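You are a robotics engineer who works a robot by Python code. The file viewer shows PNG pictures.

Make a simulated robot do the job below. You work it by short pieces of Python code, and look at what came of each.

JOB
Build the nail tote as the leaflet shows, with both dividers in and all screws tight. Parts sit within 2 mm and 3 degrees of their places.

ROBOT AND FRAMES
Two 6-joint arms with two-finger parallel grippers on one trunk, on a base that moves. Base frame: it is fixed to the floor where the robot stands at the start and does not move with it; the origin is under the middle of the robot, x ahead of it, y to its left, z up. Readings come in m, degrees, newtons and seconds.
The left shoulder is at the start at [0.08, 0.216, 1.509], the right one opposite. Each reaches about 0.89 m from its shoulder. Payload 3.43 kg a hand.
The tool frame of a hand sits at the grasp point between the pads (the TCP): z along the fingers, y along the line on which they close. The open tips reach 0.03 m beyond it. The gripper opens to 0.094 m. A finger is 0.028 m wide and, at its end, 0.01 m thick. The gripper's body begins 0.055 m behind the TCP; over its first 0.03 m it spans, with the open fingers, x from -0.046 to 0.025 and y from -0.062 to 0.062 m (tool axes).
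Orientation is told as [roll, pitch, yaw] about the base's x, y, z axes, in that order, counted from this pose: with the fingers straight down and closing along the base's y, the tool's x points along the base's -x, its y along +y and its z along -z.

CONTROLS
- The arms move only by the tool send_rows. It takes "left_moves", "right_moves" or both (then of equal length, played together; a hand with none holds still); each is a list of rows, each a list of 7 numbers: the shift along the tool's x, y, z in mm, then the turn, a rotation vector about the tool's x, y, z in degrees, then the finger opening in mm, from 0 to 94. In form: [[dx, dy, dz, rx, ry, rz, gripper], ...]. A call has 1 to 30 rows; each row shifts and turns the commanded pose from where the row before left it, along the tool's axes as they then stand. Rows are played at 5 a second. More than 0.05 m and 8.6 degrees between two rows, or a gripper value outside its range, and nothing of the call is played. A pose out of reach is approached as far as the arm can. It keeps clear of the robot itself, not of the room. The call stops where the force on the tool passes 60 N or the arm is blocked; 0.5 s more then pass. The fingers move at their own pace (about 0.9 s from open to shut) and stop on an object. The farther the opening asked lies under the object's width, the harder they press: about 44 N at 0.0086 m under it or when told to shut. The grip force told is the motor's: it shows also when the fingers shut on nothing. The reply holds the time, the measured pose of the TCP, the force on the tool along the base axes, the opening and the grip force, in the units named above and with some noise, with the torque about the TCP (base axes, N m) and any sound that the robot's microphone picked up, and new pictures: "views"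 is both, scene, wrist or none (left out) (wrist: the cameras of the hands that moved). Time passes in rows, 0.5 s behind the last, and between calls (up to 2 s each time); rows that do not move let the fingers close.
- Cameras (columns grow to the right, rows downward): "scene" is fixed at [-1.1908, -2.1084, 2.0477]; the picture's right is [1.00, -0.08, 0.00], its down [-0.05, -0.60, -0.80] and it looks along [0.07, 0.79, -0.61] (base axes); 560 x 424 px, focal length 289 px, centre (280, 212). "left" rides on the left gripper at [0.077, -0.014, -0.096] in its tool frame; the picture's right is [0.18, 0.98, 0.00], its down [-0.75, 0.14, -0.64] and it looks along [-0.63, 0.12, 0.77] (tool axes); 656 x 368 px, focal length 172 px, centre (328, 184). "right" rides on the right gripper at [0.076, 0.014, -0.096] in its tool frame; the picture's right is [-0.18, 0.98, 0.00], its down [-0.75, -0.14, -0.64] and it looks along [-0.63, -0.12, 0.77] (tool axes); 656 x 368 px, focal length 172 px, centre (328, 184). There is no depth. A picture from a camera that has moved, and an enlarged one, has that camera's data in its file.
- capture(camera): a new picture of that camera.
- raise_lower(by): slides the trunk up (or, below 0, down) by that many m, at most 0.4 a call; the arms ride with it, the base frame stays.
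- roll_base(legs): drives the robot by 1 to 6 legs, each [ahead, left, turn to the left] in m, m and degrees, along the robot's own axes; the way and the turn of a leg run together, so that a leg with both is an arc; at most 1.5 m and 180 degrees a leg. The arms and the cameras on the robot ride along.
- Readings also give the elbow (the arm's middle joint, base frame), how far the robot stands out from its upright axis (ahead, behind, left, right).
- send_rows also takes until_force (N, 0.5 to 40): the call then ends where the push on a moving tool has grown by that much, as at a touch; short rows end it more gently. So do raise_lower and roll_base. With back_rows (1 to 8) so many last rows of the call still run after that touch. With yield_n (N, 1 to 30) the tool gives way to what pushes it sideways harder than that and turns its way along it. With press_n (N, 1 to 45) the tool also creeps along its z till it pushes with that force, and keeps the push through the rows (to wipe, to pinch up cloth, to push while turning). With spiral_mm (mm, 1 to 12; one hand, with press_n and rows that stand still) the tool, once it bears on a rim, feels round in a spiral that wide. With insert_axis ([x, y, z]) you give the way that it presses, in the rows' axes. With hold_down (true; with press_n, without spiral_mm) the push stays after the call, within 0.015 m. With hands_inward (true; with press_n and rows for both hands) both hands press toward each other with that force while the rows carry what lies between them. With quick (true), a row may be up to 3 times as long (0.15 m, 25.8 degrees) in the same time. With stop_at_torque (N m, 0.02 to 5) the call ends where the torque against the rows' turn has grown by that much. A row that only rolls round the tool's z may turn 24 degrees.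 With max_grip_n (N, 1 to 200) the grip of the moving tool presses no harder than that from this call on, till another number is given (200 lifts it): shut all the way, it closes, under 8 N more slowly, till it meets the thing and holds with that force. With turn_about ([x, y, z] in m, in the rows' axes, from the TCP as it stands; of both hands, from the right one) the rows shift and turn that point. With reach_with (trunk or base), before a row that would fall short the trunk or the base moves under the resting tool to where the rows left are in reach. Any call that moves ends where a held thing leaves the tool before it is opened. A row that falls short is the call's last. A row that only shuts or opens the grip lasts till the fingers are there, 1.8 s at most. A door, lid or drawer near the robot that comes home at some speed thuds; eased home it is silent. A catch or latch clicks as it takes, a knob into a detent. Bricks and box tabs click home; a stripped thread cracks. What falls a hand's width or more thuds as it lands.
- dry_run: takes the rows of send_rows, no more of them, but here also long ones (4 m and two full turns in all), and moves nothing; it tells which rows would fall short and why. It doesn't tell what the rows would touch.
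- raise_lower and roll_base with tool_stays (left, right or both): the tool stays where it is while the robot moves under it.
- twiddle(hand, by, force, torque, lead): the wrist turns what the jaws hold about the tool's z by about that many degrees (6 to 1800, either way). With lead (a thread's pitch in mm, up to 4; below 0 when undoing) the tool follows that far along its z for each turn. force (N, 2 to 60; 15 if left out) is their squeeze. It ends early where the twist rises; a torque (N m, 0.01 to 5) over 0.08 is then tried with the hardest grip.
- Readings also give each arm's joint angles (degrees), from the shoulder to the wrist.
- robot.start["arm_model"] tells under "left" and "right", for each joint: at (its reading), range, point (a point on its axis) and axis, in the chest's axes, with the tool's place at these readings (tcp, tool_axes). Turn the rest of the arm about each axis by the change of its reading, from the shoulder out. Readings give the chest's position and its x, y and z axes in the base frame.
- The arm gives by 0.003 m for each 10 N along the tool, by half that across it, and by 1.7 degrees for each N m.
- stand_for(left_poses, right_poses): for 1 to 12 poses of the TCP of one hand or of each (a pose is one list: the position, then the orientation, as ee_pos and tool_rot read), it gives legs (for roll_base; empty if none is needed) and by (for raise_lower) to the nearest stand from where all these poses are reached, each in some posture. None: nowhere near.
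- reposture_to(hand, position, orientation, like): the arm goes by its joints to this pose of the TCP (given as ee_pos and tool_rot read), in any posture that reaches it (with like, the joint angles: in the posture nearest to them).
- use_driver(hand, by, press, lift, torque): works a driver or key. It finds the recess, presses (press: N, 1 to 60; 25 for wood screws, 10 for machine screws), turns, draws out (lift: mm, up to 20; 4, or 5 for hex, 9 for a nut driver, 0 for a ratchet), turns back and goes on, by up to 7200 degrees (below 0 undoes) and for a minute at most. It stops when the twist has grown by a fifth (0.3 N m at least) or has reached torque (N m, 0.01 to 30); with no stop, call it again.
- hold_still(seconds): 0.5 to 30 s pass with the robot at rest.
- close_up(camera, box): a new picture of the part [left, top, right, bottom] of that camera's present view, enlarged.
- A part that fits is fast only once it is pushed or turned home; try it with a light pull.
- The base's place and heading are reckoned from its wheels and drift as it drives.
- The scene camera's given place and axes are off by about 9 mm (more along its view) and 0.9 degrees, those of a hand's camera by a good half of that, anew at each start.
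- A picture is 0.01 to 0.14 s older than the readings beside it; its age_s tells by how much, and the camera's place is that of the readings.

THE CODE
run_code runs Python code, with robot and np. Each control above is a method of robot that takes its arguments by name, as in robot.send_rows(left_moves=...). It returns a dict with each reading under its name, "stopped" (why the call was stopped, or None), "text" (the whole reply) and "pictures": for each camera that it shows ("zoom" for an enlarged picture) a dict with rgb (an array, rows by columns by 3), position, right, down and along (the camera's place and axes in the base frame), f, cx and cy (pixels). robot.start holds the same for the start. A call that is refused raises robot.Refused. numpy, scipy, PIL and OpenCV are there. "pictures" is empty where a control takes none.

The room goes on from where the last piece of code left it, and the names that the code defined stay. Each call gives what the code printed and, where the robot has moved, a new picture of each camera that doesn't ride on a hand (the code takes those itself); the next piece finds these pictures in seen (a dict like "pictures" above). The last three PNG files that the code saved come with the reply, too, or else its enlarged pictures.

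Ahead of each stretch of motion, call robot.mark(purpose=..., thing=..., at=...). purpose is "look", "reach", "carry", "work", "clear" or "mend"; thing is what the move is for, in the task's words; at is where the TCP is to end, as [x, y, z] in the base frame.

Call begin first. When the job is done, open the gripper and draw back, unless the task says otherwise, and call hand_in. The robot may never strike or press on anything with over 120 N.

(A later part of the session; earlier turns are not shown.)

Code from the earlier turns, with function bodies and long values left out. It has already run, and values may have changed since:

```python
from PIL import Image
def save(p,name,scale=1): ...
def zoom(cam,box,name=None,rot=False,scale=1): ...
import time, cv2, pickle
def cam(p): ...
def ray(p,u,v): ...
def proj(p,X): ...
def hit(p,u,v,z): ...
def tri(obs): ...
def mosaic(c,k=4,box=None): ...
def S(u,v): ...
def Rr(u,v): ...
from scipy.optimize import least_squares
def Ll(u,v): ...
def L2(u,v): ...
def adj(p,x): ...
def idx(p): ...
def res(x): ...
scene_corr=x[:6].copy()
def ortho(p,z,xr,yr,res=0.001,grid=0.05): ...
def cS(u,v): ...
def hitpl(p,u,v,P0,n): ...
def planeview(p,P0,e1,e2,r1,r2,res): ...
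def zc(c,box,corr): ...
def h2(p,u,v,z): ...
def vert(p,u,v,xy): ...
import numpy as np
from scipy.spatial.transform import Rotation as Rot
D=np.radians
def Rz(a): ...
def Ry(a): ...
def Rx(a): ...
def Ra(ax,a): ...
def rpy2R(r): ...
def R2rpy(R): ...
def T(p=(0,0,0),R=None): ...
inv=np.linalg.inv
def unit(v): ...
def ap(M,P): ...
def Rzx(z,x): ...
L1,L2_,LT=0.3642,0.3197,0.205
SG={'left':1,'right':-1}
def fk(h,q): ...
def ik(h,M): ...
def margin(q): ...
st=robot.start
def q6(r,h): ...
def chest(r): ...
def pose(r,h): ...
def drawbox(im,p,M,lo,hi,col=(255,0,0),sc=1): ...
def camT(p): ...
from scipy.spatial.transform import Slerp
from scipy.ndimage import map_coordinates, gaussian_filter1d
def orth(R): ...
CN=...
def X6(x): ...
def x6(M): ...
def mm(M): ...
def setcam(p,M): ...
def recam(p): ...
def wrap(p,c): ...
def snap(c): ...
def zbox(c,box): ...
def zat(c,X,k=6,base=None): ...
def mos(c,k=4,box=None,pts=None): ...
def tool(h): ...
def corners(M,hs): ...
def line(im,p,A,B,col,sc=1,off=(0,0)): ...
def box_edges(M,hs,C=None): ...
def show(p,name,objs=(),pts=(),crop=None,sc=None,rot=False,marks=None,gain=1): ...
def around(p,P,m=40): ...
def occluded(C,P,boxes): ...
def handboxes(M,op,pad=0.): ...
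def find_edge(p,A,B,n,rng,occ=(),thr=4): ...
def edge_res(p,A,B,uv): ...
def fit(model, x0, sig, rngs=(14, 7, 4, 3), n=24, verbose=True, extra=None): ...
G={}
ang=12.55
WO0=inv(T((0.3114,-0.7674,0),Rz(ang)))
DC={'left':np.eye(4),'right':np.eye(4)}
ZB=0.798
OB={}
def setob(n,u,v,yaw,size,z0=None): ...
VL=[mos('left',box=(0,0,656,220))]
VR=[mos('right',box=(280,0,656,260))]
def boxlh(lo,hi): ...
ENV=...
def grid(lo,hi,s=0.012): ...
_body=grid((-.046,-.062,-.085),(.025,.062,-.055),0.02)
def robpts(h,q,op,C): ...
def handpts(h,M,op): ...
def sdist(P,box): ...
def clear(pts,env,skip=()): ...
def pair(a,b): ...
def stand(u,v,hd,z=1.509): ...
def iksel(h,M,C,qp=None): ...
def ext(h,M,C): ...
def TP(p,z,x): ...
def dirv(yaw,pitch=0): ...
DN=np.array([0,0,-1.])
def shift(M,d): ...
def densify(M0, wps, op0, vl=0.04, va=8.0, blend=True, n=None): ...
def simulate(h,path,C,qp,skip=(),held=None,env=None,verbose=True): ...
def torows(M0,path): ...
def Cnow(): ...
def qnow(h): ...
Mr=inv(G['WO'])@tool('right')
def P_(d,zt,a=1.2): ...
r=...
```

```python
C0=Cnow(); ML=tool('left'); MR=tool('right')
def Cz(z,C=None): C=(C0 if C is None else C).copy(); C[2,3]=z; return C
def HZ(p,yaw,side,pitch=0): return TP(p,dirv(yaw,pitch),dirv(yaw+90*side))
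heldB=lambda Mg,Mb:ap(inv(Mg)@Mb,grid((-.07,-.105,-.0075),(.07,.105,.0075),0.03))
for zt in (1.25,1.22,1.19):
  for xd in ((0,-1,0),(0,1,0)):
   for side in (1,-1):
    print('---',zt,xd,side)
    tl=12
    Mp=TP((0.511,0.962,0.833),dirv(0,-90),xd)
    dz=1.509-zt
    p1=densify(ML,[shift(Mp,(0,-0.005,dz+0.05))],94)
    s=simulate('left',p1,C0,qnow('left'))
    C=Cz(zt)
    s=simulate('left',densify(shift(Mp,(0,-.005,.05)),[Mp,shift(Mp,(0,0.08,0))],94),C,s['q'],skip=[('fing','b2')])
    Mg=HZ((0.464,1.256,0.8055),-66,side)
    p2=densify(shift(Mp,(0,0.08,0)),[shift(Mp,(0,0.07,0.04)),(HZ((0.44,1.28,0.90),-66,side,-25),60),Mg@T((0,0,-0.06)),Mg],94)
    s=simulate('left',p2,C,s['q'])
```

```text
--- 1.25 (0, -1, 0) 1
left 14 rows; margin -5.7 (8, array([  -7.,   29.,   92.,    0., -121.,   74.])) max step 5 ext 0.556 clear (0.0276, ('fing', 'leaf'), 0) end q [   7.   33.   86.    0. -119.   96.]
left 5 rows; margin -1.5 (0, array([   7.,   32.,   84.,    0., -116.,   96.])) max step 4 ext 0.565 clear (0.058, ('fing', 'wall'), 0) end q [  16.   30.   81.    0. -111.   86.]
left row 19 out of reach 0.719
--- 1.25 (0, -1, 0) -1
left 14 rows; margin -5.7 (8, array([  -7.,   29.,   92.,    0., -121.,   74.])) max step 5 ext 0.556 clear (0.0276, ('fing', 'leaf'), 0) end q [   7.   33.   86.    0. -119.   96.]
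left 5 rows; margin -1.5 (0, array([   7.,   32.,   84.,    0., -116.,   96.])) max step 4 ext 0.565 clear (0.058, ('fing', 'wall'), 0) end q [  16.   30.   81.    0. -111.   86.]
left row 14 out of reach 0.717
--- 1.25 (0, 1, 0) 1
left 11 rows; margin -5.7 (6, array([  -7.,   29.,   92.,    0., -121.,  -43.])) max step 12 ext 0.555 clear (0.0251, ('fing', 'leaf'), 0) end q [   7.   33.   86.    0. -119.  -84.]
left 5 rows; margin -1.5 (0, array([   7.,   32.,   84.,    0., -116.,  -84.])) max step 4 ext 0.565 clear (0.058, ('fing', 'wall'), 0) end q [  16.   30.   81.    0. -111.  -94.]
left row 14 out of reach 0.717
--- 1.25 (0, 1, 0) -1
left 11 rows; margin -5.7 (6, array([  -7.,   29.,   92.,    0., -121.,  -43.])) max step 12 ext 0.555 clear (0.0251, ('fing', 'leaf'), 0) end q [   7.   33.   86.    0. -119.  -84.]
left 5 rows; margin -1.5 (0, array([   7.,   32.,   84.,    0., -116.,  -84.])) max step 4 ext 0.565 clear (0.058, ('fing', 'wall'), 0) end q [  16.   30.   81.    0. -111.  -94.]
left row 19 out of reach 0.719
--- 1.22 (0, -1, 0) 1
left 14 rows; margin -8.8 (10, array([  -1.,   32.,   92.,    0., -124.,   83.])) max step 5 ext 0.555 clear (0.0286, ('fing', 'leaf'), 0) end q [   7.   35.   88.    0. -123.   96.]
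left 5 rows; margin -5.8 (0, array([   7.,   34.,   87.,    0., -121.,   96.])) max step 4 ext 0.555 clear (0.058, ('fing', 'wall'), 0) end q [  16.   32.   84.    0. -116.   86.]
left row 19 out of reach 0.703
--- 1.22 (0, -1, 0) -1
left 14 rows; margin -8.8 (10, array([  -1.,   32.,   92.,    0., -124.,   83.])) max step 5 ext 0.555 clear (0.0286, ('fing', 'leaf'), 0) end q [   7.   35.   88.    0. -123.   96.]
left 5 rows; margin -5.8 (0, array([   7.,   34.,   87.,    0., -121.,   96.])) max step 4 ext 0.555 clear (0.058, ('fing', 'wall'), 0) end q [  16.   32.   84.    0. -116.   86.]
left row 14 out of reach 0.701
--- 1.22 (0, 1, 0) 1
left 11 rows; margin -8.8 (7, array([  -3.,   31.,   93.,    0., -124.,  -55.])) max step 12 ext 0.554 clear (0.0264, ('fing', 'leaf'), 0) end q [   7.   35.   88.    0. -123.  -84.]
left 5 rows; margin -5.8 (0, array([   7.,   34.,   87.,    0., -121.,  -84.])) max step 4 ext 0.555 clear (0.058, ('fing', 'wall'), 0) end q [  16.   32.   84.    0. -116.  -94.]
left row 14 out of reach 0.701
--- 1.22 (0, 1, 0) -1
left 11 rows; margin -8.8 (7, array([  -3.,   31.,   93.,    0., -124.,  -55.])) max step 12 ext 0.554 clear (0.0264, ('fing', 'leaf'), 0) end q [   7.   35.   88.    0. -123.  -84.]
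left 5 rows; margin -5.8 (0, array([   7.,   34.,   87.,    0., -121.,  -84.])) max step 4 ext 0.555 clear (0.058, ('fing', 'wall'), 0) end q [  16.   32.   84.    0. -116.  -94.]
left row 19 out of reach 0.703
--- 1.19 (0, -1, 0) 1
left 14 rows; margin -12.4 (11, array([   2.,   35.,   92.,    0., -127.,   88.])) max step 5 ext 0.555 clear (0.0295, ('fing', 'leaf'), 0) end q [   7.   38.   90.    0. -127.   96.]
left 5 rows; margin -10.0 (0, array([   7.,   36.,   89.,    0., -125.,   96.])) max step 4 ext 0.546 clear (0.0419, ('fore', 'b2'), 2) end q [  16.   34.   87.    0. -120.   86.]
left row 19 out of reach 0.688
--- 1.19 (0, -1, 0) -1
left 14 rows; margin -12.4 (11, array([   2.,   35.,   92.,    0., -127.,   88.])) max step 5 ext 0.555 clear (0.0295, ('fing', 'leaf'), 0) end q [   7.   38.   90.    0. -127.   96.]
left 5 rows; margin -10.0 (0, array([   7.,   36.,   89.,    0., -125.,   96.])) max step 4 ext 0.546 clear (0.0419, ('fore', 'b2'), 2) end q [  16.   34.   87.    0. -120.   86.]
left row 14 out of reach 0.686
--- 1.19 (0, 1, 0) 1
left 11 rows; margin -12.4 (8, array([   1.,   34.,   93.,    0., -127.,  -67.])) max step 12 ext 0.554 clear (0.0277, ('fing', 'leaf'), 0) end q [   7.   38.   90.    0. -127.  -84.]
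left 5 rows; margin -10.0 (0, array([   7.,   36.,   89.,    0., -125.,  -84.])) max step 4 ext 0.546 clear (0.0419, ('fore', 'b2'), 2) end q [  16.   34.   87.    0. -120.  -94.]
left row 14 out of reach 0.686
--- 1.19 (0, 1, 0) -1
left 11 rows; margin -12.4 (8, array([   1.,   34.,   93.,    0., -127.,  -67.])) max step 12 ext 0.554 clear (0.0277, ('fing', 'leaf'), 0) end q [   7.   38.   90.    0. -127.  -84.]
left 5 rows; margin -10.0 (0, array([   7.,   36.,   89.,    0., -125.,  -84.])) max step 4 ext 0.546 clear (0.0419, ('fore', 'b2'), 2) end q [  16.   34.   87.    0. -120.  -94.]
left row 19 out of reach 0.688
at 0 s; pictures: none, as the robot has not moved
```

```python
def bodypts(C):
    Cb=C.copy(); z=C[2,3]; Cb[2,3]=0
    return {'wheel':(ap(Cb,[(0.116,0.2,0.11),(0.116,-0.2,0.11),(-0.223,0,0.11),(0.116,0,0.15),(-0.07,0.1,0.15),(-0.07,-0.1,0.15)]),0.112),
     'chest':(ap(Cb,[(a,b,z+c) for a,b in[(0.08,.216),(0.08,-.216),(-0.08,.2),(-0.08,-.2),(-.22,.1),(-.22,-.1),(0.06,0),(0.06,.1),(0.06,-.1)] for c in(0.03,0.12)]),0.085),
     'cable':(ap(Cb,np.vstack([np.linspace((0.165,s*0.137,0.24),(0.0,s*0.14,z),30) for s in(1,-1)])),0.008)}
LEGS={'leg1':boxlh((0.215,0.675,0),(0.275,0.735,0.7)),'leg3':boxlh((0.215,0.02,0),(0.275,0.09,0.7)),'leg4':boxlh((0.27,1.12,0),(0.34,1.2,0.7))}
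def bodyclear(C): return clear(bodypts(C),{**ENV,**LEGS})
def posescore(h,M,C,op=0.06,skip=()):
    q=iksel(h,M,C)
    if q is None: return -99*(ext(h,M,C)-0.67),None,None
    c=clear(robpts(h,q,op,C),ENV,skip); return min(margin(q),(0.682-ext(h,M,C))*500,c[0]*400),q,c
print(bodyclear(C0))
out=[]
Mh=TP((0.551,0.663,0.83),DN,dirv(99.5))
for yaw in (-50,-58,-66):
  Mg=HZ((0.458,1.256,0.8055),yaw,1); Ml=HZ((0.42,1.256,0.8055),-66,-1)
  for u in(-0.14,-0.11,-0.08):
    for v in(0.82,0.86,0.89):
      for hd in(-35,-25,-12.5,0):
        for z in(1.15,1.2,1.25,1.3):
          C=stand(u,v,hd,z); bc=bodyclear(C)
          if bc[0]<0.03: continue
          sc=[posescore('left',M,C,0.04,[('fing','b2'),('fing','b1')])[0] for M in(Mg,Mg@T((0,0,-.045)),Ml,Ml@T((0,0,-.045)),Mh)]
          out.append((min(sc[:4]),yaw,u,v,hd,z,np.round(sc,1),bc))
out.sort(key=lambda a:-a[0])
for o in out[:25]: print(o)
print([o for o in out if o[2]==-0.14 and o[3]==0.82 and o[4]==-12.5][:4])
```

```text
(0.057, ('cable', 'b1'))
(4.77279957355276, -50, -0.14, 0.89, 0, 1.2, array([ 10.8,   6.6,   9. ,   4.8, -10.2]), (0.0394, ('wheel', 'ward')))
(4.77279957355276, -58, -0.14, 0.89, 0, 1.2, array([ 11. ,   7.1,   9. ,   4.8, -10.2]), (0.0394, ('wheel', 'ward')))
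(4.0216421131872835, -50, -0.14, 0.89, 0, 1.15, array([10.8,  6.7,  8.6,  4. , -9.2]), (0.0394, ('wheel', 'ward')))
(4.0216421131872835, -58, -0.14, 0.89, 0, 1.15, array([10.9,  7. ,  8.6,  4. , -9.2]), (0.0394, ('wheel', 'ward')))
(4.0216421131872835, -66, -0.14, 0.89, 0, 1.15, array([11.2,  6.9,  8.6,  4. , -9.2]), (0.0394, ('wheel', 'ward')))
(2.0012918081476556, -50, -0.14, 0.86, 0, 1.15, array([17.8, 12.9,  6.2,  2. , -7.6]), (0.0504, ('cable', 'b1')))
(2.0012918081476556, -58, -0.14, 0.86, 0, 1.15, array([16.2, 11.6,  6.2,  2. , -7.6]), (0.0504, ('cable', 'b1')))
(2.0012918081476556, -66, -0.14, 0.86, 0, 1.15, array([ 8.2,  2.1,  6.2,  2. , -7.6]), (0.0504, ('cable', 'b1')))
(0.488759078812123, -50, -0.14, 0.82, 0, 1.15, array([16.7, 16. ,  3.6,  0.5, -5.5]), (0.0504, ('cable', 'b1')))
(0.488759078812123, -58, -0.14, 0.82, 0, 1.15, array([ 8.6,  3.9,  3.6,  0.5, -5.5]), (0.0504, ('cable', 'b1')))
(np.float64(-0.352638573627051), -50, -0.14, 0.86, 0, 1.2, array([17.4, 13. ,  6.2, -0.4, -8.5]), (0.0467, ('cable', 'b1')))
(np.float64(-0.352638573627051), -58, -0.14, 0.86, 0, 1.2, array([ 6. ,  2.4,  6.2, -0.4, -8.5]), (0.0467, ('cable', 'b1')))
(-0.5830652321950396, -50, -0.14, 0.89, -12.5, 1.2, array([17.9, 15.7,  3.7, -0.6, -5.4]), (0.0452, ('chest', 'ward')))
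(-0.5830652321950396, -58, -0.14, 0.89, -12.5, 1.2, array([13.6,  8.9,  3.7, -0.6, -5.4]), (0.0452, ('chest', 'ward')))
(-0.5830652321950396, -66, -0.14, 0.89, -12.5, 1.2, array([ 6.9,  3.2,  3.7, -0.6, -5.4]), (0.0452, ('chest', 'ward')))
(-1.0693964270421645, -50, -0.08, 0.86, -25, 1.25, array([ 7.5,  2.8, -1.1, -0.6,  4.9]), (0.0484, ('cable', 'b1')))
(-1.0693964270421645, -58, -0.08, 0.86, -25, 1.25, array([ 1.6,  2.6, -1.1, -0.6,  4.9]), (0.0484, ('cable', 'b1')))
(-1.2261053744596495, -50, -0.14, 0.89, -12.5, 1.15, array([15.6, 15.7,  3.4, -1.2, -4.4]), (0.0452, ('chest', 'ward')))
(-1.2261053744596495, -58, -0.14, 0.89, -12.5, 1.15, array([13.5,  8.6,  3.4, -1.2, -4.4]), (0.0452, ('chest', 'ward')))
(-1.2261053744596495, -66, -0.14, 0.89, -12.5, 1.15, array([ 6.3,  1.9,  3.4, -1.2, -4.4]), (0.0452, ('chest', 'ward')))
(-1.3543988342765658, -50, -0.11, 0.89, -12.5, 1.25, array([18.6, 13.3,  2.2, -1.4, -4.4]), (0.0436, ('cable', 'b1')))
(-1.3543988342765658, -58, -0.11, 0.89, -12.5, 1.25, array([11.7,  7.2,  2.2, -1.4, -4.4]), (0.0436, ('cable', 'b1')))
(np.float64(-1.5193603192482015), -50, -0.11, 0.89, -35, 1.25, array([ 7.9,  3.3, -0.5, -1.5,  4.9]), (0.0463, ('chest', 'ward')))
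(np.float64(-1.5193603192482015), -58, -0.11, 0.89, -35, 1.25, array([ 2. ,  2.5, -0.5, -1.5,  4.9]), (0.0463, ('chest', 'ward')))
(np.float64(-1.5372910619968145), -50, -0.14, 0.89, -12.5, 1.25, array([15.8, 13.8,  5.1, -1.5, -6.7]), (0.0452, ('chest', 'ward')))
[(np.float64(-2.9034618598420696), -50, -0.14, 0.82, -12.5, 1.2, array([12.3,  8.6,  0.2, -2.9, -1.6]), (0.0783, ('cable', 'b1'))), (np.float64(-2.9034618598420696), -58, -0.14, 0.82, -12.5, 1.2, array([ 1. , -2.2,  0.2, -2.9, -1.6]), (0.0783, ('cable', 'b1'))), (np.float64(-4.7762218483442185), -66, -0.14, 0.82, -12.5, 1.2, array([-3.2, -4.8,  0.2, -2.9, -1.6]), (0.0783, ('cable', 'b1'))), (-4.82065682701986, -50, -0.14, 0.82, -12.5, 1.15, array([ 9.1, 10.8, -1.5, -4.8,  3. ]), (0.0811, ('cable', 'b1')))]
at 0 s; pictures: none, as the robot has not moved
```

```python
MB0=OB['endB'][0]
def Bpose(yaw,ec):  # yaw: direction from bottom edge to top edge
    c=np.r_[ec,ZB+0.0075]+0.105*dirv(yaw); return T(c,Rz(yaw+90))
MB1=Bpose(-52,(0.418,1.264)); print(corners(MB1,OB['endB'][1])[::2,:2])
for zt in (1.23,1.2):
    print('-----',zt); C=Cz(zt); dz=1.509-zt
    Md=TP((0,0,0),dirv(0,-72),(-1,0,0)); Md[:3,3]=np.array([0.511,1.09,0.813+0.004])-Md[:3,2]*0.03
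    s=simulate('left',densify(ML,[shift(ML,(0.02,0.1,0.02)),shift(Md,(0,0,dz+0.045))],94),C0,qnow('left'))
    drag=[T(MB0[:3,3]+(MB1[:3,3]-MB0[:3,3])*t,Rz(38*t)@MB0[:3,:3])@inv(MB0)@Md for t in(0,.25,.5,.75,1)]
    s=simulate('left',densify(shift(Md,(0,0,.045)),drag,94),C,s['q'])
    Mg=HZ(np.r_[0.418,1.264,0.8055]+0.008*dirv(-52),-52,-1)
    p2=densify(drag[-1],[shift(drag[-1],(-0.01,0.01,0.03)),(HZ((0.39,1.30,0.87),-52,-1,-25),50),Mg@T((0,0,-0.048)),Mg],94)
    s=simulate('left',p2,C,s['q'],env={**ENV,'B':(MB1,OB['endB'][1])},skip=[('fing','B')])
    for sg in(1,-1):
        Mu=shift(Mg,(-0.01,0,0.11)); Mf=Mg@T(R=Rz(180))
        p3=densify(Mg,[shift(Mg,(0,0,0.03)),Mu@T(R=Rz(sg*50)),Mu@T(R=Rz(sg*130)),shift(Mf,(0,0,0.03)),Mf],0)
        s3=simulate('left',p3[1:-1],C,s['q'],held=heldB(Mg,MB1))
        for xs in(1,-1):
            Mh=TP((0.548,0.683,0.829),DN,xs*dirv(99.5))
            p4=densify(Mf,[(Mf@T((0,0,-.048)),40),(shift(Mf@T((0,0,-.048)),(0,0,.07)),40),(TP((0.46,1.1,0.92),dirv(-30,-55),Mf[:3,0]),64),shift(Mh,(-.02,0.12,0.05)),shift(Mh,(0,0,0.05)),Mh],0)
            simulate('left',p4,C,s3['q'],skip=[('fing','b1'),('fing','b2')])
    Mr2=shift(MR,(-0.11,0.0,0))
    s=simulate('right',densify(MR,[Mr2],94),C0,qnow('right'))
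    print([clear(robpts('right',s['q'],.094,Cz(z)),ENV) for z in(1.4,1.3,zt)])
```

```text
[[0.4921 1.0554]
 [0.3628 1.2209]
 [0.6024 1.1416]
 [0.4732 1.3071]]
----- 1.23
left 14 rows; margin -8.7 (3, array([ -20.,   25.,  100.,   -0., -124.,   21.])) max step 5 ext 0.550 clear (0.0271, ('fing', 'leaf'), 0) end q [  23.   25.  104.    3. -111.   -8.]
left 7 rows; margin 7.3 (0, array([  23.,   23.,  102.,    3., -108.,   -9.])) max step 6 ext 0.494 clear (0.0147, ('fing', 'b2'), 2) end q [  29.   21.  100.   -7. -105.   19.]
left 15 rows; margin 3.9 (9, array([  69.,   28.,   73.,   67., -111.,    3.])) max step 15 ext 0.670 clear (0.0084, ('fing', 'b2'), 14) end q [  66.   32.   39.   85. -104.  -20.]
left 24 rows; margin -22.4 (23, array([  66.,   30.,   46.,   86., -105., -194.])) max step 14 ext 0.655 clear (0.017, ('fing', 'b2'), 23) end q [  66.   30.   46.   86. -105. -194.]
left 24 rows; margin -29.3 (0, array([  68.,   34.,   35.,   84., -106., -201.])) max step 14 ext 0.677 clear (0.0153, ('body', 'wall'), 22) end q [-18.  60.  29.   0. -88. -50.]
left 32 rows; margin -66.8 (26, array([  -8.,   43.,   71.,    0., -114., -239.])) max step 13 ext 0.677 clear (0.0187, ('body', 'wall'), 30) end q [ -18.   60.   29.    0.  -88. -230.]
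left 24 rows; margin 6.4 (22, array([  66.,   28.,   53.,   88., -105.,  166.])) max step 16 ext 0.655 clear (0.017, ('fing', 'b2'), 23) end q [  66.   30.   46.   86. -105.  166.]
left 24 rows; margin -137.7 (22, array([-18.,  59.,  34.,   0., -93., 310.])) max step 14 ext 0.677 clear (0.0153, ('body', 'wall'), 22) end q [-18.  60.  29.   0. -88. 310.]
left 32 rows; margin -42.5 (10, array([  35.,   17.,  116.,   29., -108.,  214.])) max step 13 ext 0.677 clear (0.0187, ('body', 'wall'), 30) end q [-18.  60.  29.   0. -88. 130.]
right 4 rows; margin 7.9 (1, array([  78.,   27.,   80.,    0., -107.,  -78.])) max step 4 ext 0.571 clear (0.1949, ('fing', 'rack'), 0) end q [  84.   27.   80.    0. -107.  -84.]
[(0.1818, ('fing', 'b1')), (0.1393, ('fing', 'b1')), (0.1109, ('body', 'b1'))]
----- 1.2
left 14 rows; margin -9.4 (5, array([ -11.,   23.,  106.,   -2., -124.,   14.])) max step 6 ext 0.550 clear (0.0271, ('fing', 'leaf'), 0) end q [  23.   27.  105.    3. -115.   -8.]
left 7 rows; margin 2.7 (0, array([  23.,   26.,  104.,    3., -112.,   -8.])) max step 6 ext 0.483 clear (0.0147, ('fing', 'b2'), 2) end q [  29.   23.  103.   -7. -109.   18.]
left 15 rows; margin 0.5 (1, array([  34.,   25.,  107.,   -0., -114.,   17.])) max step 11 ext 0.652 clear (0.0084, ('fing', 'b2'), 14) end q [  66.   29.   50.   87. -105.  -11.]
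left 24 rows; margin -15.1 (23, array([  66.,   28.,   55.,   88., -105., -187.])) max step 11 ext 0.637 clear (0.017, ('fing', 'b2'), 23) end q [  66.   28.   55.   88. -105. -187.]
left 24 rows; margin -20.3 (0, array([  68.,   30.,   48.,   86., -107., -192.])) max step 12 ext 0.669 clear (0.0153, ('body', 'wall'), 22) end q [-18.  59.  36.   0. -95. -50.]
left 32 rows; margin -66.7 (26, array([  -8.,   45.,   73.,    0., -118., -239.])) max step 12 ext 0.669 clear (0.0187, ('body', 'wall'), 30) end q [ -18.   59.   36.    0.  -95. -230.]
left 24 rows; margin -0.9 (23, array([  66.,   28.,   55.,   88., -105.,  173.])) max step 14 ext 0.637 clear (0.017, ('fing', 'b2'), 23) end q [  66.   28.   55.   88. -105.  173.]
left 24 rows; margin -137.7 (22, array([-18.,  59.,  40.,   0., -99., 310.])) max step 12 ext 0.669 clear (0.0153, ('body', 'wall'), 22) end q [-18.  59.  36.   0. -95. 310.]
left 32 rows; margin -45.1 (10, array([  35.,   20.,  118.,   30., -112.,  217.])) max step 12 ext 0.669 clear (0.0187, ('body', 'wall'), 30) end q [-18.  59.  36.   0. -95. 130.]
right 4 rows; margin 7.9 (1, array([  78.,   27.,   80.,    0., -107.,  -78.])) max step 4 ext 0.571 clear (0.1949, ('fing', 'rack'), 0) end q [  84.   27.   80.    0. -107.  -84.]
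[(0.1818, ('fing', 'b1')), (0.1393, ('fing', 'b1')), (0.1028, ('upper', 'b1'))]
at 0 s; pictures: none, as the robot has not moved
```

```python
open('ex.py','w').write('''
def W2O(p): return [round(float(a),4) for a in ap(inv(G['WO']),p)]
def mark(purpose,thing,at):
    at=np.array(at); robot.mark(purpose=purpose,thing=thing,at=W2O(at[:3,3] if at.ndim==2 else at))
STD=('t','robot x, y, heading','stands out','chest position','chest axes','trunk travel left (down, up)','text','stopped','pictures')
def took(r,hs=('left','right')):
    G['r']={**G['r'],**{k:v for k,v in r.items() if k!='pictures'}}; G['last']=r
    print('t',r.get('t'),'stopped:',r['stopped'],'| chest z',G['r']['chest position'][2])
    for h in hs:
        if h+'_force' in r: print('  ',h,'tcp',np.round(tool(h)[:3,3]*1000,1),'F',np.round(G['WO'][:3,:3]@r[h+'_force'],1),'Tq',np.round(G['WO'][:3,:3]@r[h+'_wrist_torque'],2),'w %.1f'%(r[h+'_grip_width']*1000),'g',r[h+'_grip_force'],'q',np.round(q6(r,h)))
    for l in r['text'].split('\\n'):
        k=l.split(':')[0]
        if k not in STD and not any(k==h+'_'+s for h in('left','right') for s in('ee_pos','tool_rot','force','wrist_torque','grip_width','grip_force','joint angles','elbow')): print('   >',l)
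    return r
def plan(left=None,right=None,vl=0.04,va=8.0,blend=True,start=None):
    W={h:w for h,w in(('left',left),('right',right)) if w is not None}
    M0={h:(start[h] if start and h in start else tool(h)) for h in W}
    P={h:densify(M0[h],W[h],G['op'][h],vl,va,blend) for h in W}; N=max(len(p) for p in P.values())
    P={h:(P[h] if len(P[h])==N else densify(M0[h],W[h],G['op'][h],vl,va,blend,N)) for h in W}
    return M0,P
def check(pl,skip=(),held={},env=None,C=None):
    M0,P=pl; C=Cnow() if C is None else C; S={}
    for h in P: S[h]=simulate(h,P[h],C,qnow(h),skip,held.get(h),env)
    if all(S.values()):
        N=len(list(P.values())[0]); best=(9,)
        for i in range(0,N):
            pt=[robpts(h,S[h]['qs'][i] if h in S else qnow(h),(P[h][i][1] if h in P else G['op'][h])/1000,C) for h in('left','right')]
            for k,h in enumerate(('left','right')):
                if h in held: pt[k]['held']=(ap(P[h][i][0] if h in P else tool(h),held[h]),0.)
            c=pair(*pt)
            if c[0]<best[0]: best=c+(i,)
        print('   arms apart',best)
    return S
def run(pl,tail=0,**kw):
    M0,P=pl; R={h:torows(M0[h],P[h]+[P[h][-1]]*tail) for h in P}; N=len(list(R.values())[0])
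    n=int(np.ceil(N/np.ceil(N/30)))
    for i in range(0,N,n):
        r=robot.send_rows(**{h+'_moves':R[h][i:i+n] for h in R},**kw)
        for h in R: G['op'][h]=R[h][i:i+n][-1][6]
        took(r,list(R))
        if r['stopped']: break
    for h in P: G['cmd'][h]=P[h][-1][0]
    return r
def go(left=None,right=None,vl=0.04,va=8.0,blend=True,start=None,skip=(),held={},env=None,minc=0.004,tail=0,**kw):
    pl=plan(left,right,vl,va,blend,start); S=check(pl,skip,held,env)
    if not all(S.values()) or any(s['margin']<-0.3 or s['clear'][0]<minc or s['step']>45 for s in S.values()): raise RuntimeError('plan not safe')
    return run(pl,tail,**kw)
def rows(h,R,**kw):
    r=robot.send_rows(**{h+'_moves':[[float(a) for a in x] for x in R]},**kw); G['op'][h]=float(R[-1][6]); return took(r,[h])
def grip(h,op,**kw): return rows(h,[[0,0,0,0,0,0,op]],**kw)
def trunk(z,**kw): return took(robot.raise_lower(by=float(round(z-G['r']['chest position'][2],4)),**kw))
''')
exec(open('ex.py').read())
G['op']={'left':94,'right':94}; G['cmd']={}
Md=TP((0,0,0),dirv(0,-72),(-1,0,0)); Md[:3,3]=np.array([0.511,1.09,0.813+0.004])-Md[:3,2]*0.03
w1=T(ML[:3,3]+[0.025,0.06,0.012],Md[:3,:3])
pl=plan(left=[w1,shift(Md,(0,0,0.279+0.045))],right=[shift(MR,(-0.11,0,0))]); S=check(pl)
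if S['left']['margin']>-0.5:
    mark('reach','end panel',Md); r=run(pl); print(r['text'])
    VL.append(mos('left',box=(0,0,656,270))); VR.append(mos('right',box=(280,0,656,270)))
    show(VL[-1],'a.png',OB,crop=(300,0,2300,1000))
```

```text
left 15 rows; margin 0.5 (0, array([ -33.,   31.,   86.,   -2., -115.,   34.])) max step 6 ext 0.548 clear (0.0269, ('fing', 'leaf'), 0) end q [  23.   25.  104.    3. -111.   -8.]
right 15 rows; margin 7.9 (6, array([  77.,   27.,   80.,    0., -107.,  -77.])) max step 1 ext 0.571 clear (0.1891, ('fing', 'rack'), 0) end q [  84.   27.   80.    0. -107.  -84.]
   arms apart (0.2923, ('upper', 'upper'), 0)
t 3.5 stopped: None | chest z 1.5095
   left tcp [ 502.1 1091.6 1169.1] F [-0.7 -0.1 -0.1] Tq [ 0.03  0.02 -0.05] w 94.3 g 0.0 q [  23.   25.  104.    4. -111.   -9.]
   right tcp [-164.3   79.  1056.2] F [ 0.2 -0.3  0.5] Tq [0.01 0.04 0.  ] w 94.0 g 0.0 q [  84.   27.   80.    0. -107.  -84.]
   > left joints allow a turn about the tool's z of: [160.0, -180.0]
   > right joints allow a turn about the tool's z of: [250.0, -80.0]
t: 3.5
left_ee_pos: [0.5643, 0.4064, 1.1695]
left_tool_rot: [-0.2, -18.0, 12.4]
left_force: [-0.7, -0.3, -0.1]
left_wrist_torque: [0.02, 0.03, -0.05]
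left_grip_width: 0.0943
left_grip_force: 0.0
left_joint angles: [22.8, 24.9, 0.0, 103.6, 3.5, -110.8, -8.7]
left_elbow: [0.2532, 0.2881, 1.1959]
right_ee_pos: [0.1346, -0.727, 1.0559]
right_tool_rot: [0.1, 0.0, 0.0]
right_force: [0.3, -0.2, 0.5]
right_wrist_torque: [0.0, 0.04, 0.0]
right_grip_width: 0.094
right_grip_force: 0.0
right_joint angles: [83.9, 27.4, 0.0, 79.6, 0.0, -107.1, -83.9]
right_elbow: [0.1005, -0.4146, 1.2057]
left joints allow a turn about the tool's z of: [160.0, -180.0]
right joints allow a turn about the tool's z of: [250.0, -80.0]
trunk travel left (down, up): [-0.84, 0.0]
robot x, y, heading: [-0.0005, 0.0023, 0.1]
stands out: [0.598, 0.332, 0.47, 0.789]
chest position: [0.0006, -0.0004, 1.5095]
chest axes: [[1.0, 0.0, -0.0002], [0.0, 1.0, 0.0002], [0.0002, -0.0002, 1.0]]
at 4 s; pictures: scene, a.png
```

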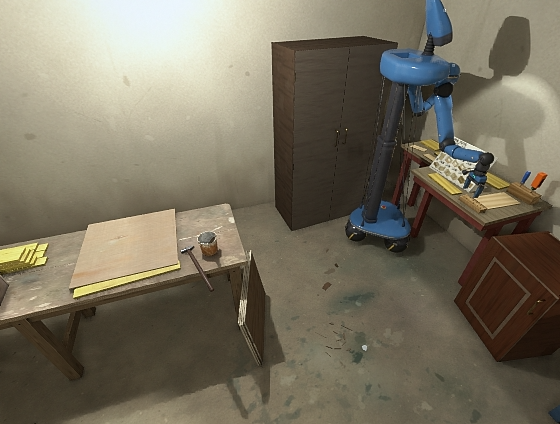

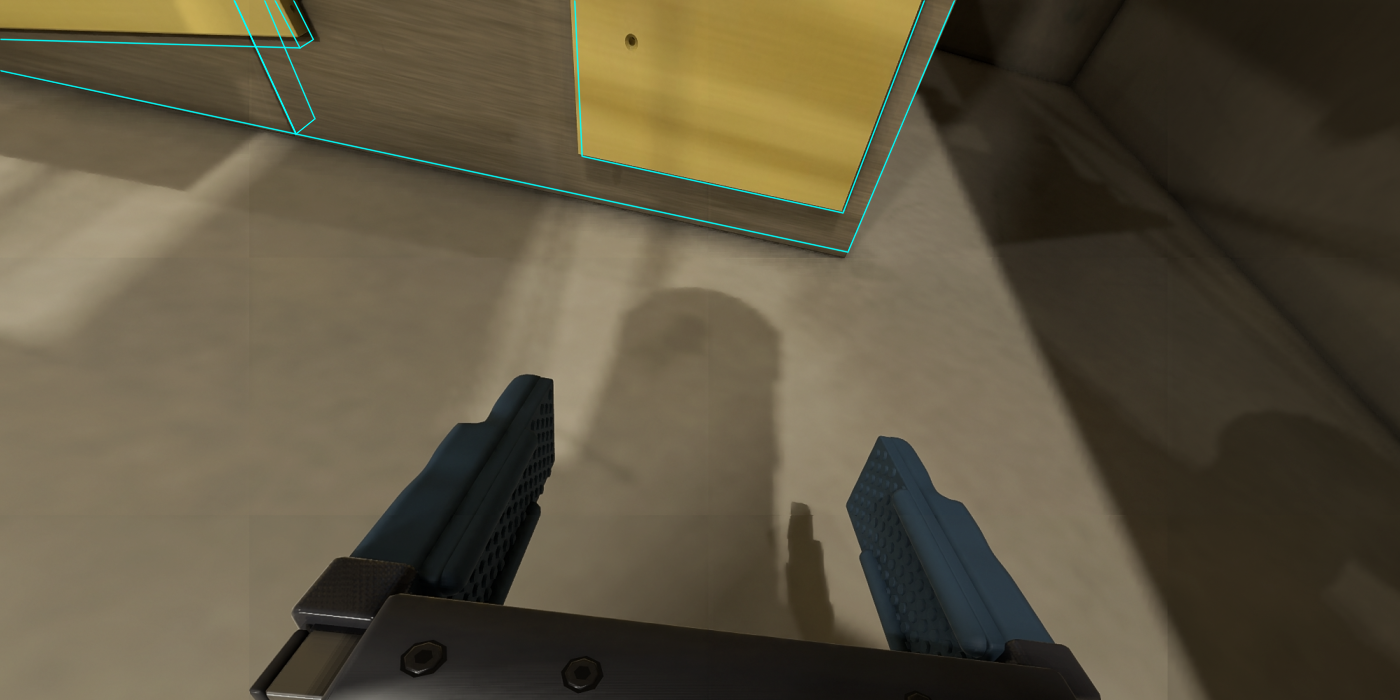

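```python
STD=STD+("left joints allow a turn about the tool's z of","right joints allow a turn about the tool's z of")
trunk(1.23)
VL.append(mos('left',box=(0,0,656,270))); VR.append(mos('right',box=(280,0,656,270)))
show(VL[-1],'a.png',OB,crop=(0,0,2624,1100)); show(VR[-1],'b.png',OB)
show(zat('left',(0.53,0.797,0.807),6),'c.png',gain=1.5)
```

```text
t 7.5 stopped: None | chest z 1.2285
   left tcp [ 500.3 1090.3  890.7] F [ 0.4 -0.5 -0.8] Tq [ 0.01 -0.   -0.01] w 94.3 g 0.0 q [  23.   25.  104.    4. -111.   -9.]
   right tcp [-165.5   77.9  776.6] F [ 0.7 -0.2 -0.3] Tq [-0.   -0.01 -0.02] w 94.0 g 0.0 q [  84.   28.   80.    0. -107.  -84.]
at 8 s; pictures: scene, a.png, b.png, c.png
```

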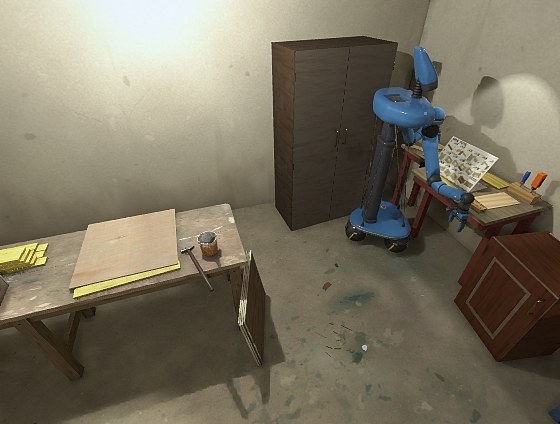

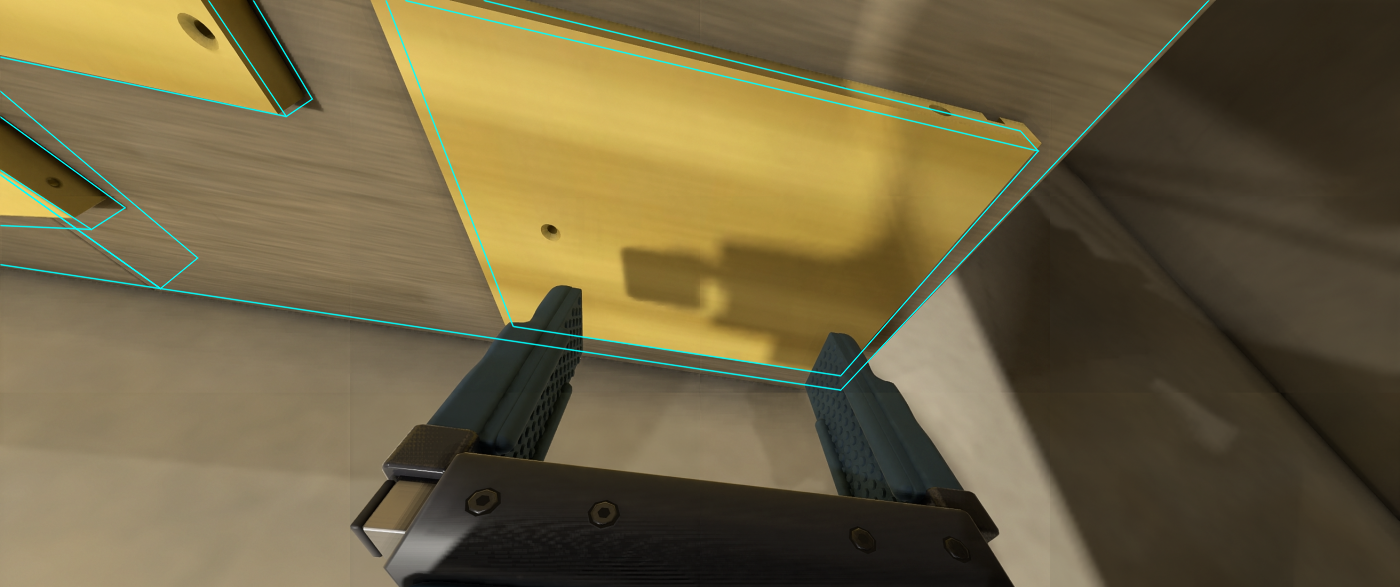

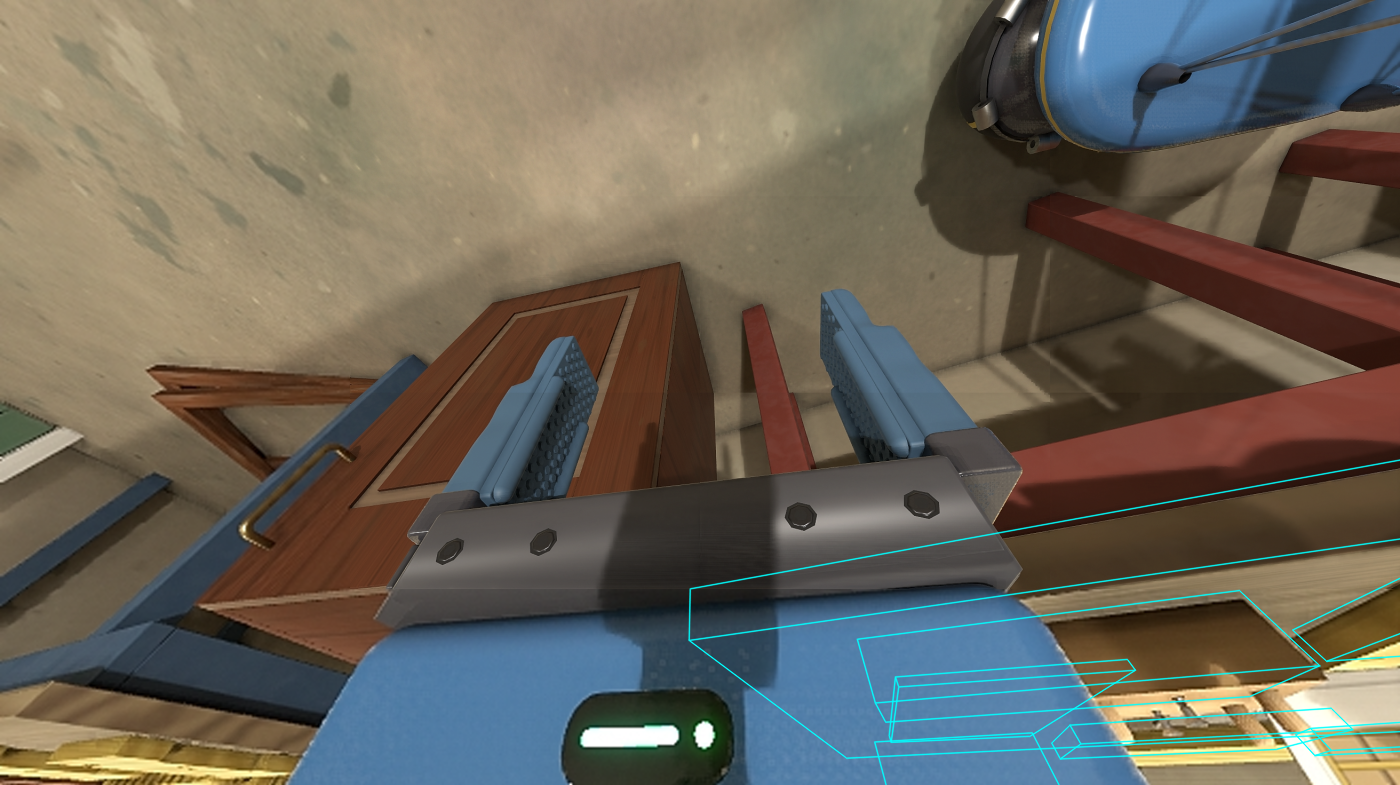

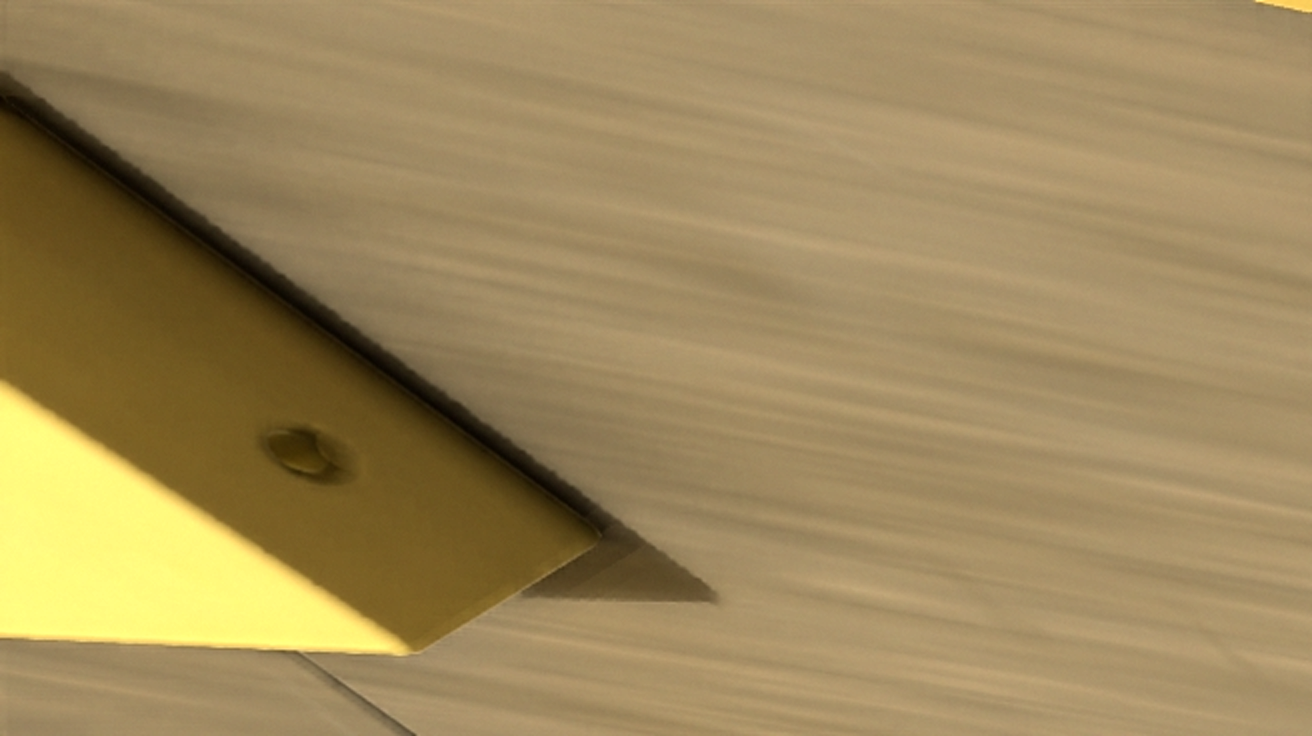

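```python
show(zbox('left',[0,20,140,120]),'c.png',gain=1.6)
def occ_hand(p,op=0.094,pad=0.003): return handboxes(p['WO']@p['toolO'],op,pad)
LEAFB=(ENV['leaf'][0],ENV['leaf'][1]+0.004)
for p in VL: p['occ']=occ_hand(p)+[LEAFB]
for p in VR: p['occ']=occ_hand(p)+[LEAFB]
nm=['endB','side2','handle','endA','div1','div2']
base={n:OB[n] for n in nm}
def unpack(x):
    d=X6(x[:6]); zb=ZB+x[6]; o={}
    for i,n in enumerate(nm):
        M,hs=base[n]; M=M.copy(); a=x[7+5*i:12+5*i]; M[:2,3]+=a[:2]; M[2,3]=zb+hs[2]; M[:3,:3]=Rz(np.degrees(a[2]))@M[:3,:3]; o[n]=(M,hs+[a[3],a[4],0])
    return d,zb,o
def model(x):
    d,zb,o=unpack(x); E=[]
    for p in VL:
        q=p.setdefault('_q',{}); q.update({k:p[k] for k in('rgb','f','cx','cy')}); setcam(q,p['WO']@camT(p['raw'])@d)
        for n,(M,hs) in o.items():
            for a,b in box_edges(M,hs,p['position']):
                if a[2]>0 or b[2]>0: E.append((q,ap(M,a),ap(M,b),p['occ']))
    return E
sig=[.005]*3+[.009]*3+[.004]+[.004,.004,.02,.002,.002]*len(nm)
xx,sd=fit(model,np.zeros(len(sig)),sig,rngs=(24,16,9,5,3))
d,zb,o=unpack(xx); print(mm(d),np.round(sd[:7]*1000,2),zb)
for n in nm: print(n,mm(o[n][0]),o[n][1]*2000)
model(xx)
for p,f in((VL[0],'a.png'),(VL[2],'b.png')): show(p['_q'],f,list(o.values()),crop=(600,0,2400,800) if f=='a.png' else (0,0,2100,800),marks=G['marks'][id(p['_q'])])
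```

```text
fit n 581 median px 0.18 inliers 0.94
[ 0.99  1.01 -0.49  0.04  0.03 -0.05] [0. 0. 0. 0. 0. 0. 0.] 0.8003500188295805
endB [ 508.55 1088.08  807.85    0.      0.      0.35] [140.7433 211.4394  15.    ]
side2 [434.79 782.15 807.85   0.     0.    -0.49] [ 89.3965 299.8416  15.    ]
handle [544.74 666.14 809.35   0.     0.     9.5 ] [ 49.8508 269.3039  18.    ]
endA [484.88 379.55 807.85   0.     0.     1.85] [138.9626 211.081   15.    ]
div1 [ 336.02 1082.73  803.35    0.      0.     22.17] [ 63.5848 149.6207   6.    ]
div2 [309.27 875.73 803.35   0.     0.    -0.3 ] [ 63.7123 148.8652   6.    ]
at 8 s; pictures: c.png, a.png, b.png
```

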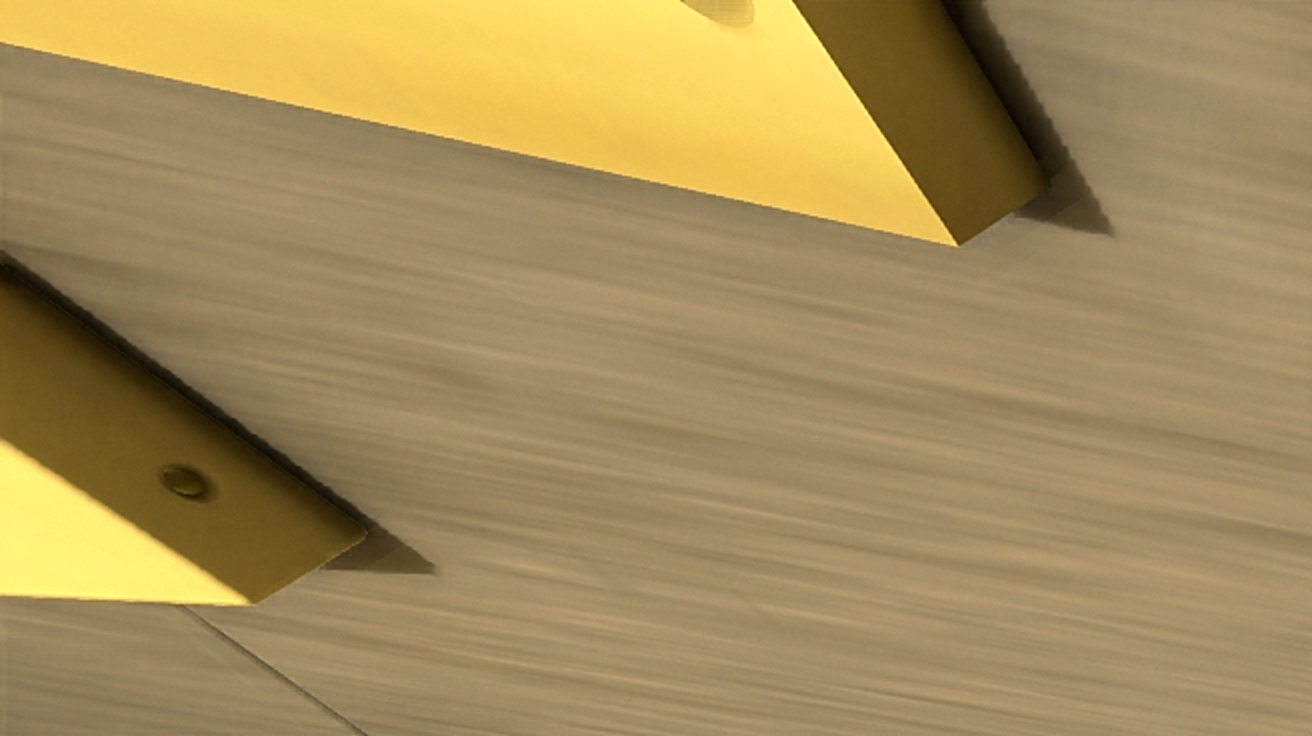

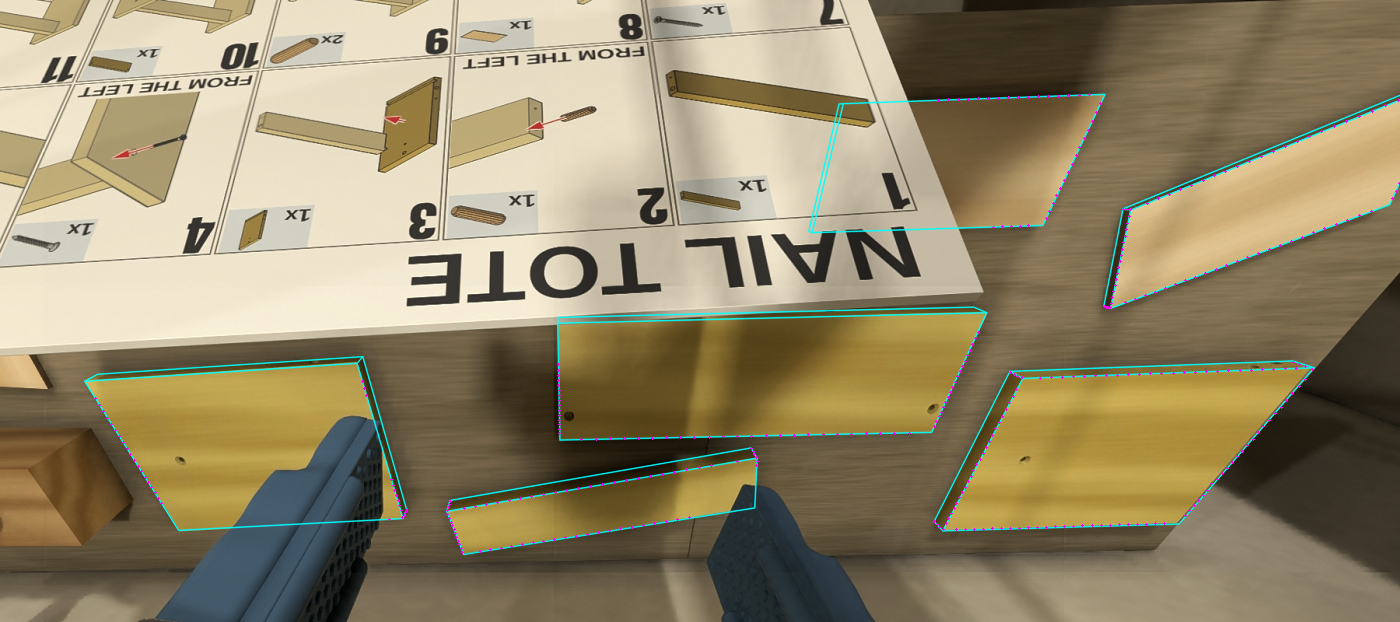

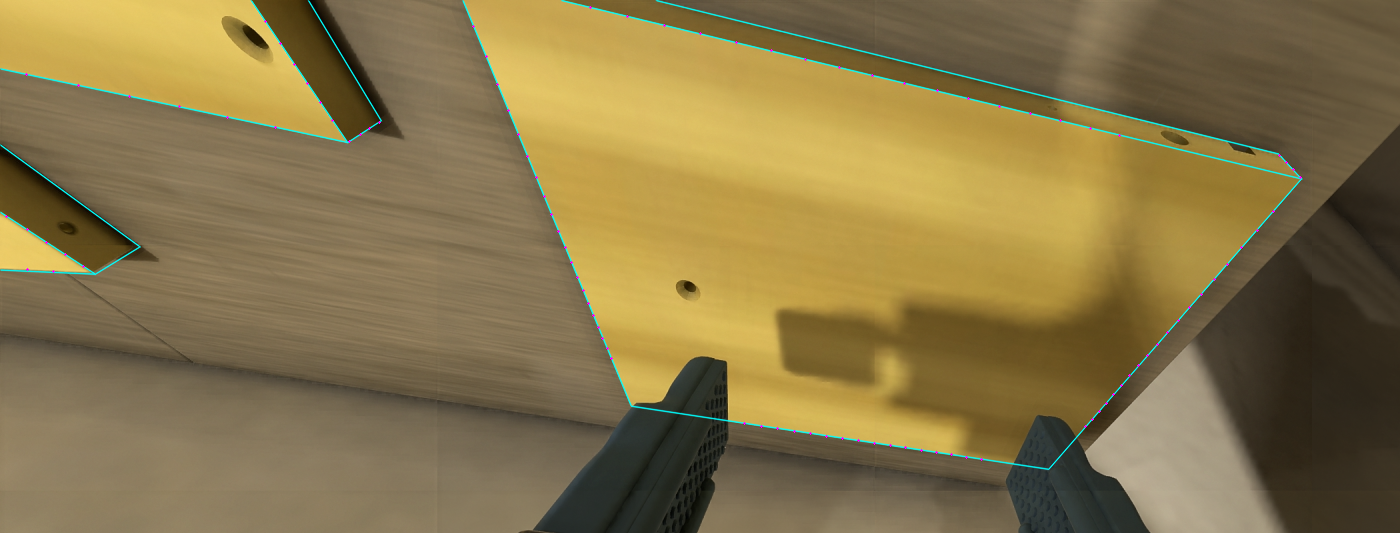

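```python
DC['left']=d; OB.update(o); ZB=zb
for p in VL: recam(p)
def face(p,M,e1,e2,P0,r1,r2,res=0.0001,gain=1,tick=0.005):
    im=planeview(p,ap(M,P0),M[:3,:3]@np.array(e1,float),M[:3,:3]@np.array(e2,float),r1,r2,res)
    im=np.clip(im.astype(float)*gain,0,255).astype(np.uint8)
    for a in np.arange(np.ceil(r1[0]/tick)*tick,r1[1],tick):
        c=int(round((a-r1[0])/res)); cv2.line(im,(c,0),(c,12),(0,255,255),1); cv2.putText(im,'%g'%round(a*1000),(c+2,22),0,0.4,(0,255,255),1)
    for b in np.arange(np.ceil(r2[0]/tick)*tick,r2[1],tick):
        c=int(round((r2[1]-b)/res)); cv2.line(im,(0,c),(12,c),(0,255,255),1); cv2.putText(im,'%g'%round(b*1000),(14,c+4),0,0.4,(0,255,255),1)
    return im
def put(name,*ims):
    W=max(i.shape[1] for i in ims); Image.fromarray(np.vstack([np.pad(i,((0,4),(0,W-i.shape[1]),(0,0))) for i in ims])).save(name)
Mh_,hs=OB['handle']
a=face(VL[2],Mh_,(1,0,0),(0,0,1),(0,hs[1],0),(-.03,.03),(-.013,.013),gain=1.8)
b=face(VL[1],Mh_,(1,0,0),(0,0,1),(0,hs[1],0),(-.03,.03),(-.013,.013),gain=1.8)
Mb_,hb=OB['endB']
z=zat('left',ap(Mb_,(-.07,.06,0)),4)
c=face(z,Mb_,(0,-1,0),(0,0,1),(-hb[0],hb[1],0),(-.005,.09),(-.012,.012),gain=1.3)
z=zat('left',ap(Mb_,(0,-.067,0.0075)),6)
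e=face(z,Mb_,(0,1,0),(1,0,0),(0,-hb[1],hb[2]),(0.02,.06),(-.012,.012),gain=1.1)
put('a.png',a,b,c,e)
show(zbox('scene',[435,135,505,195]),'b.png')
```

```text
at 8 s; pictures: a.png, b.png
```

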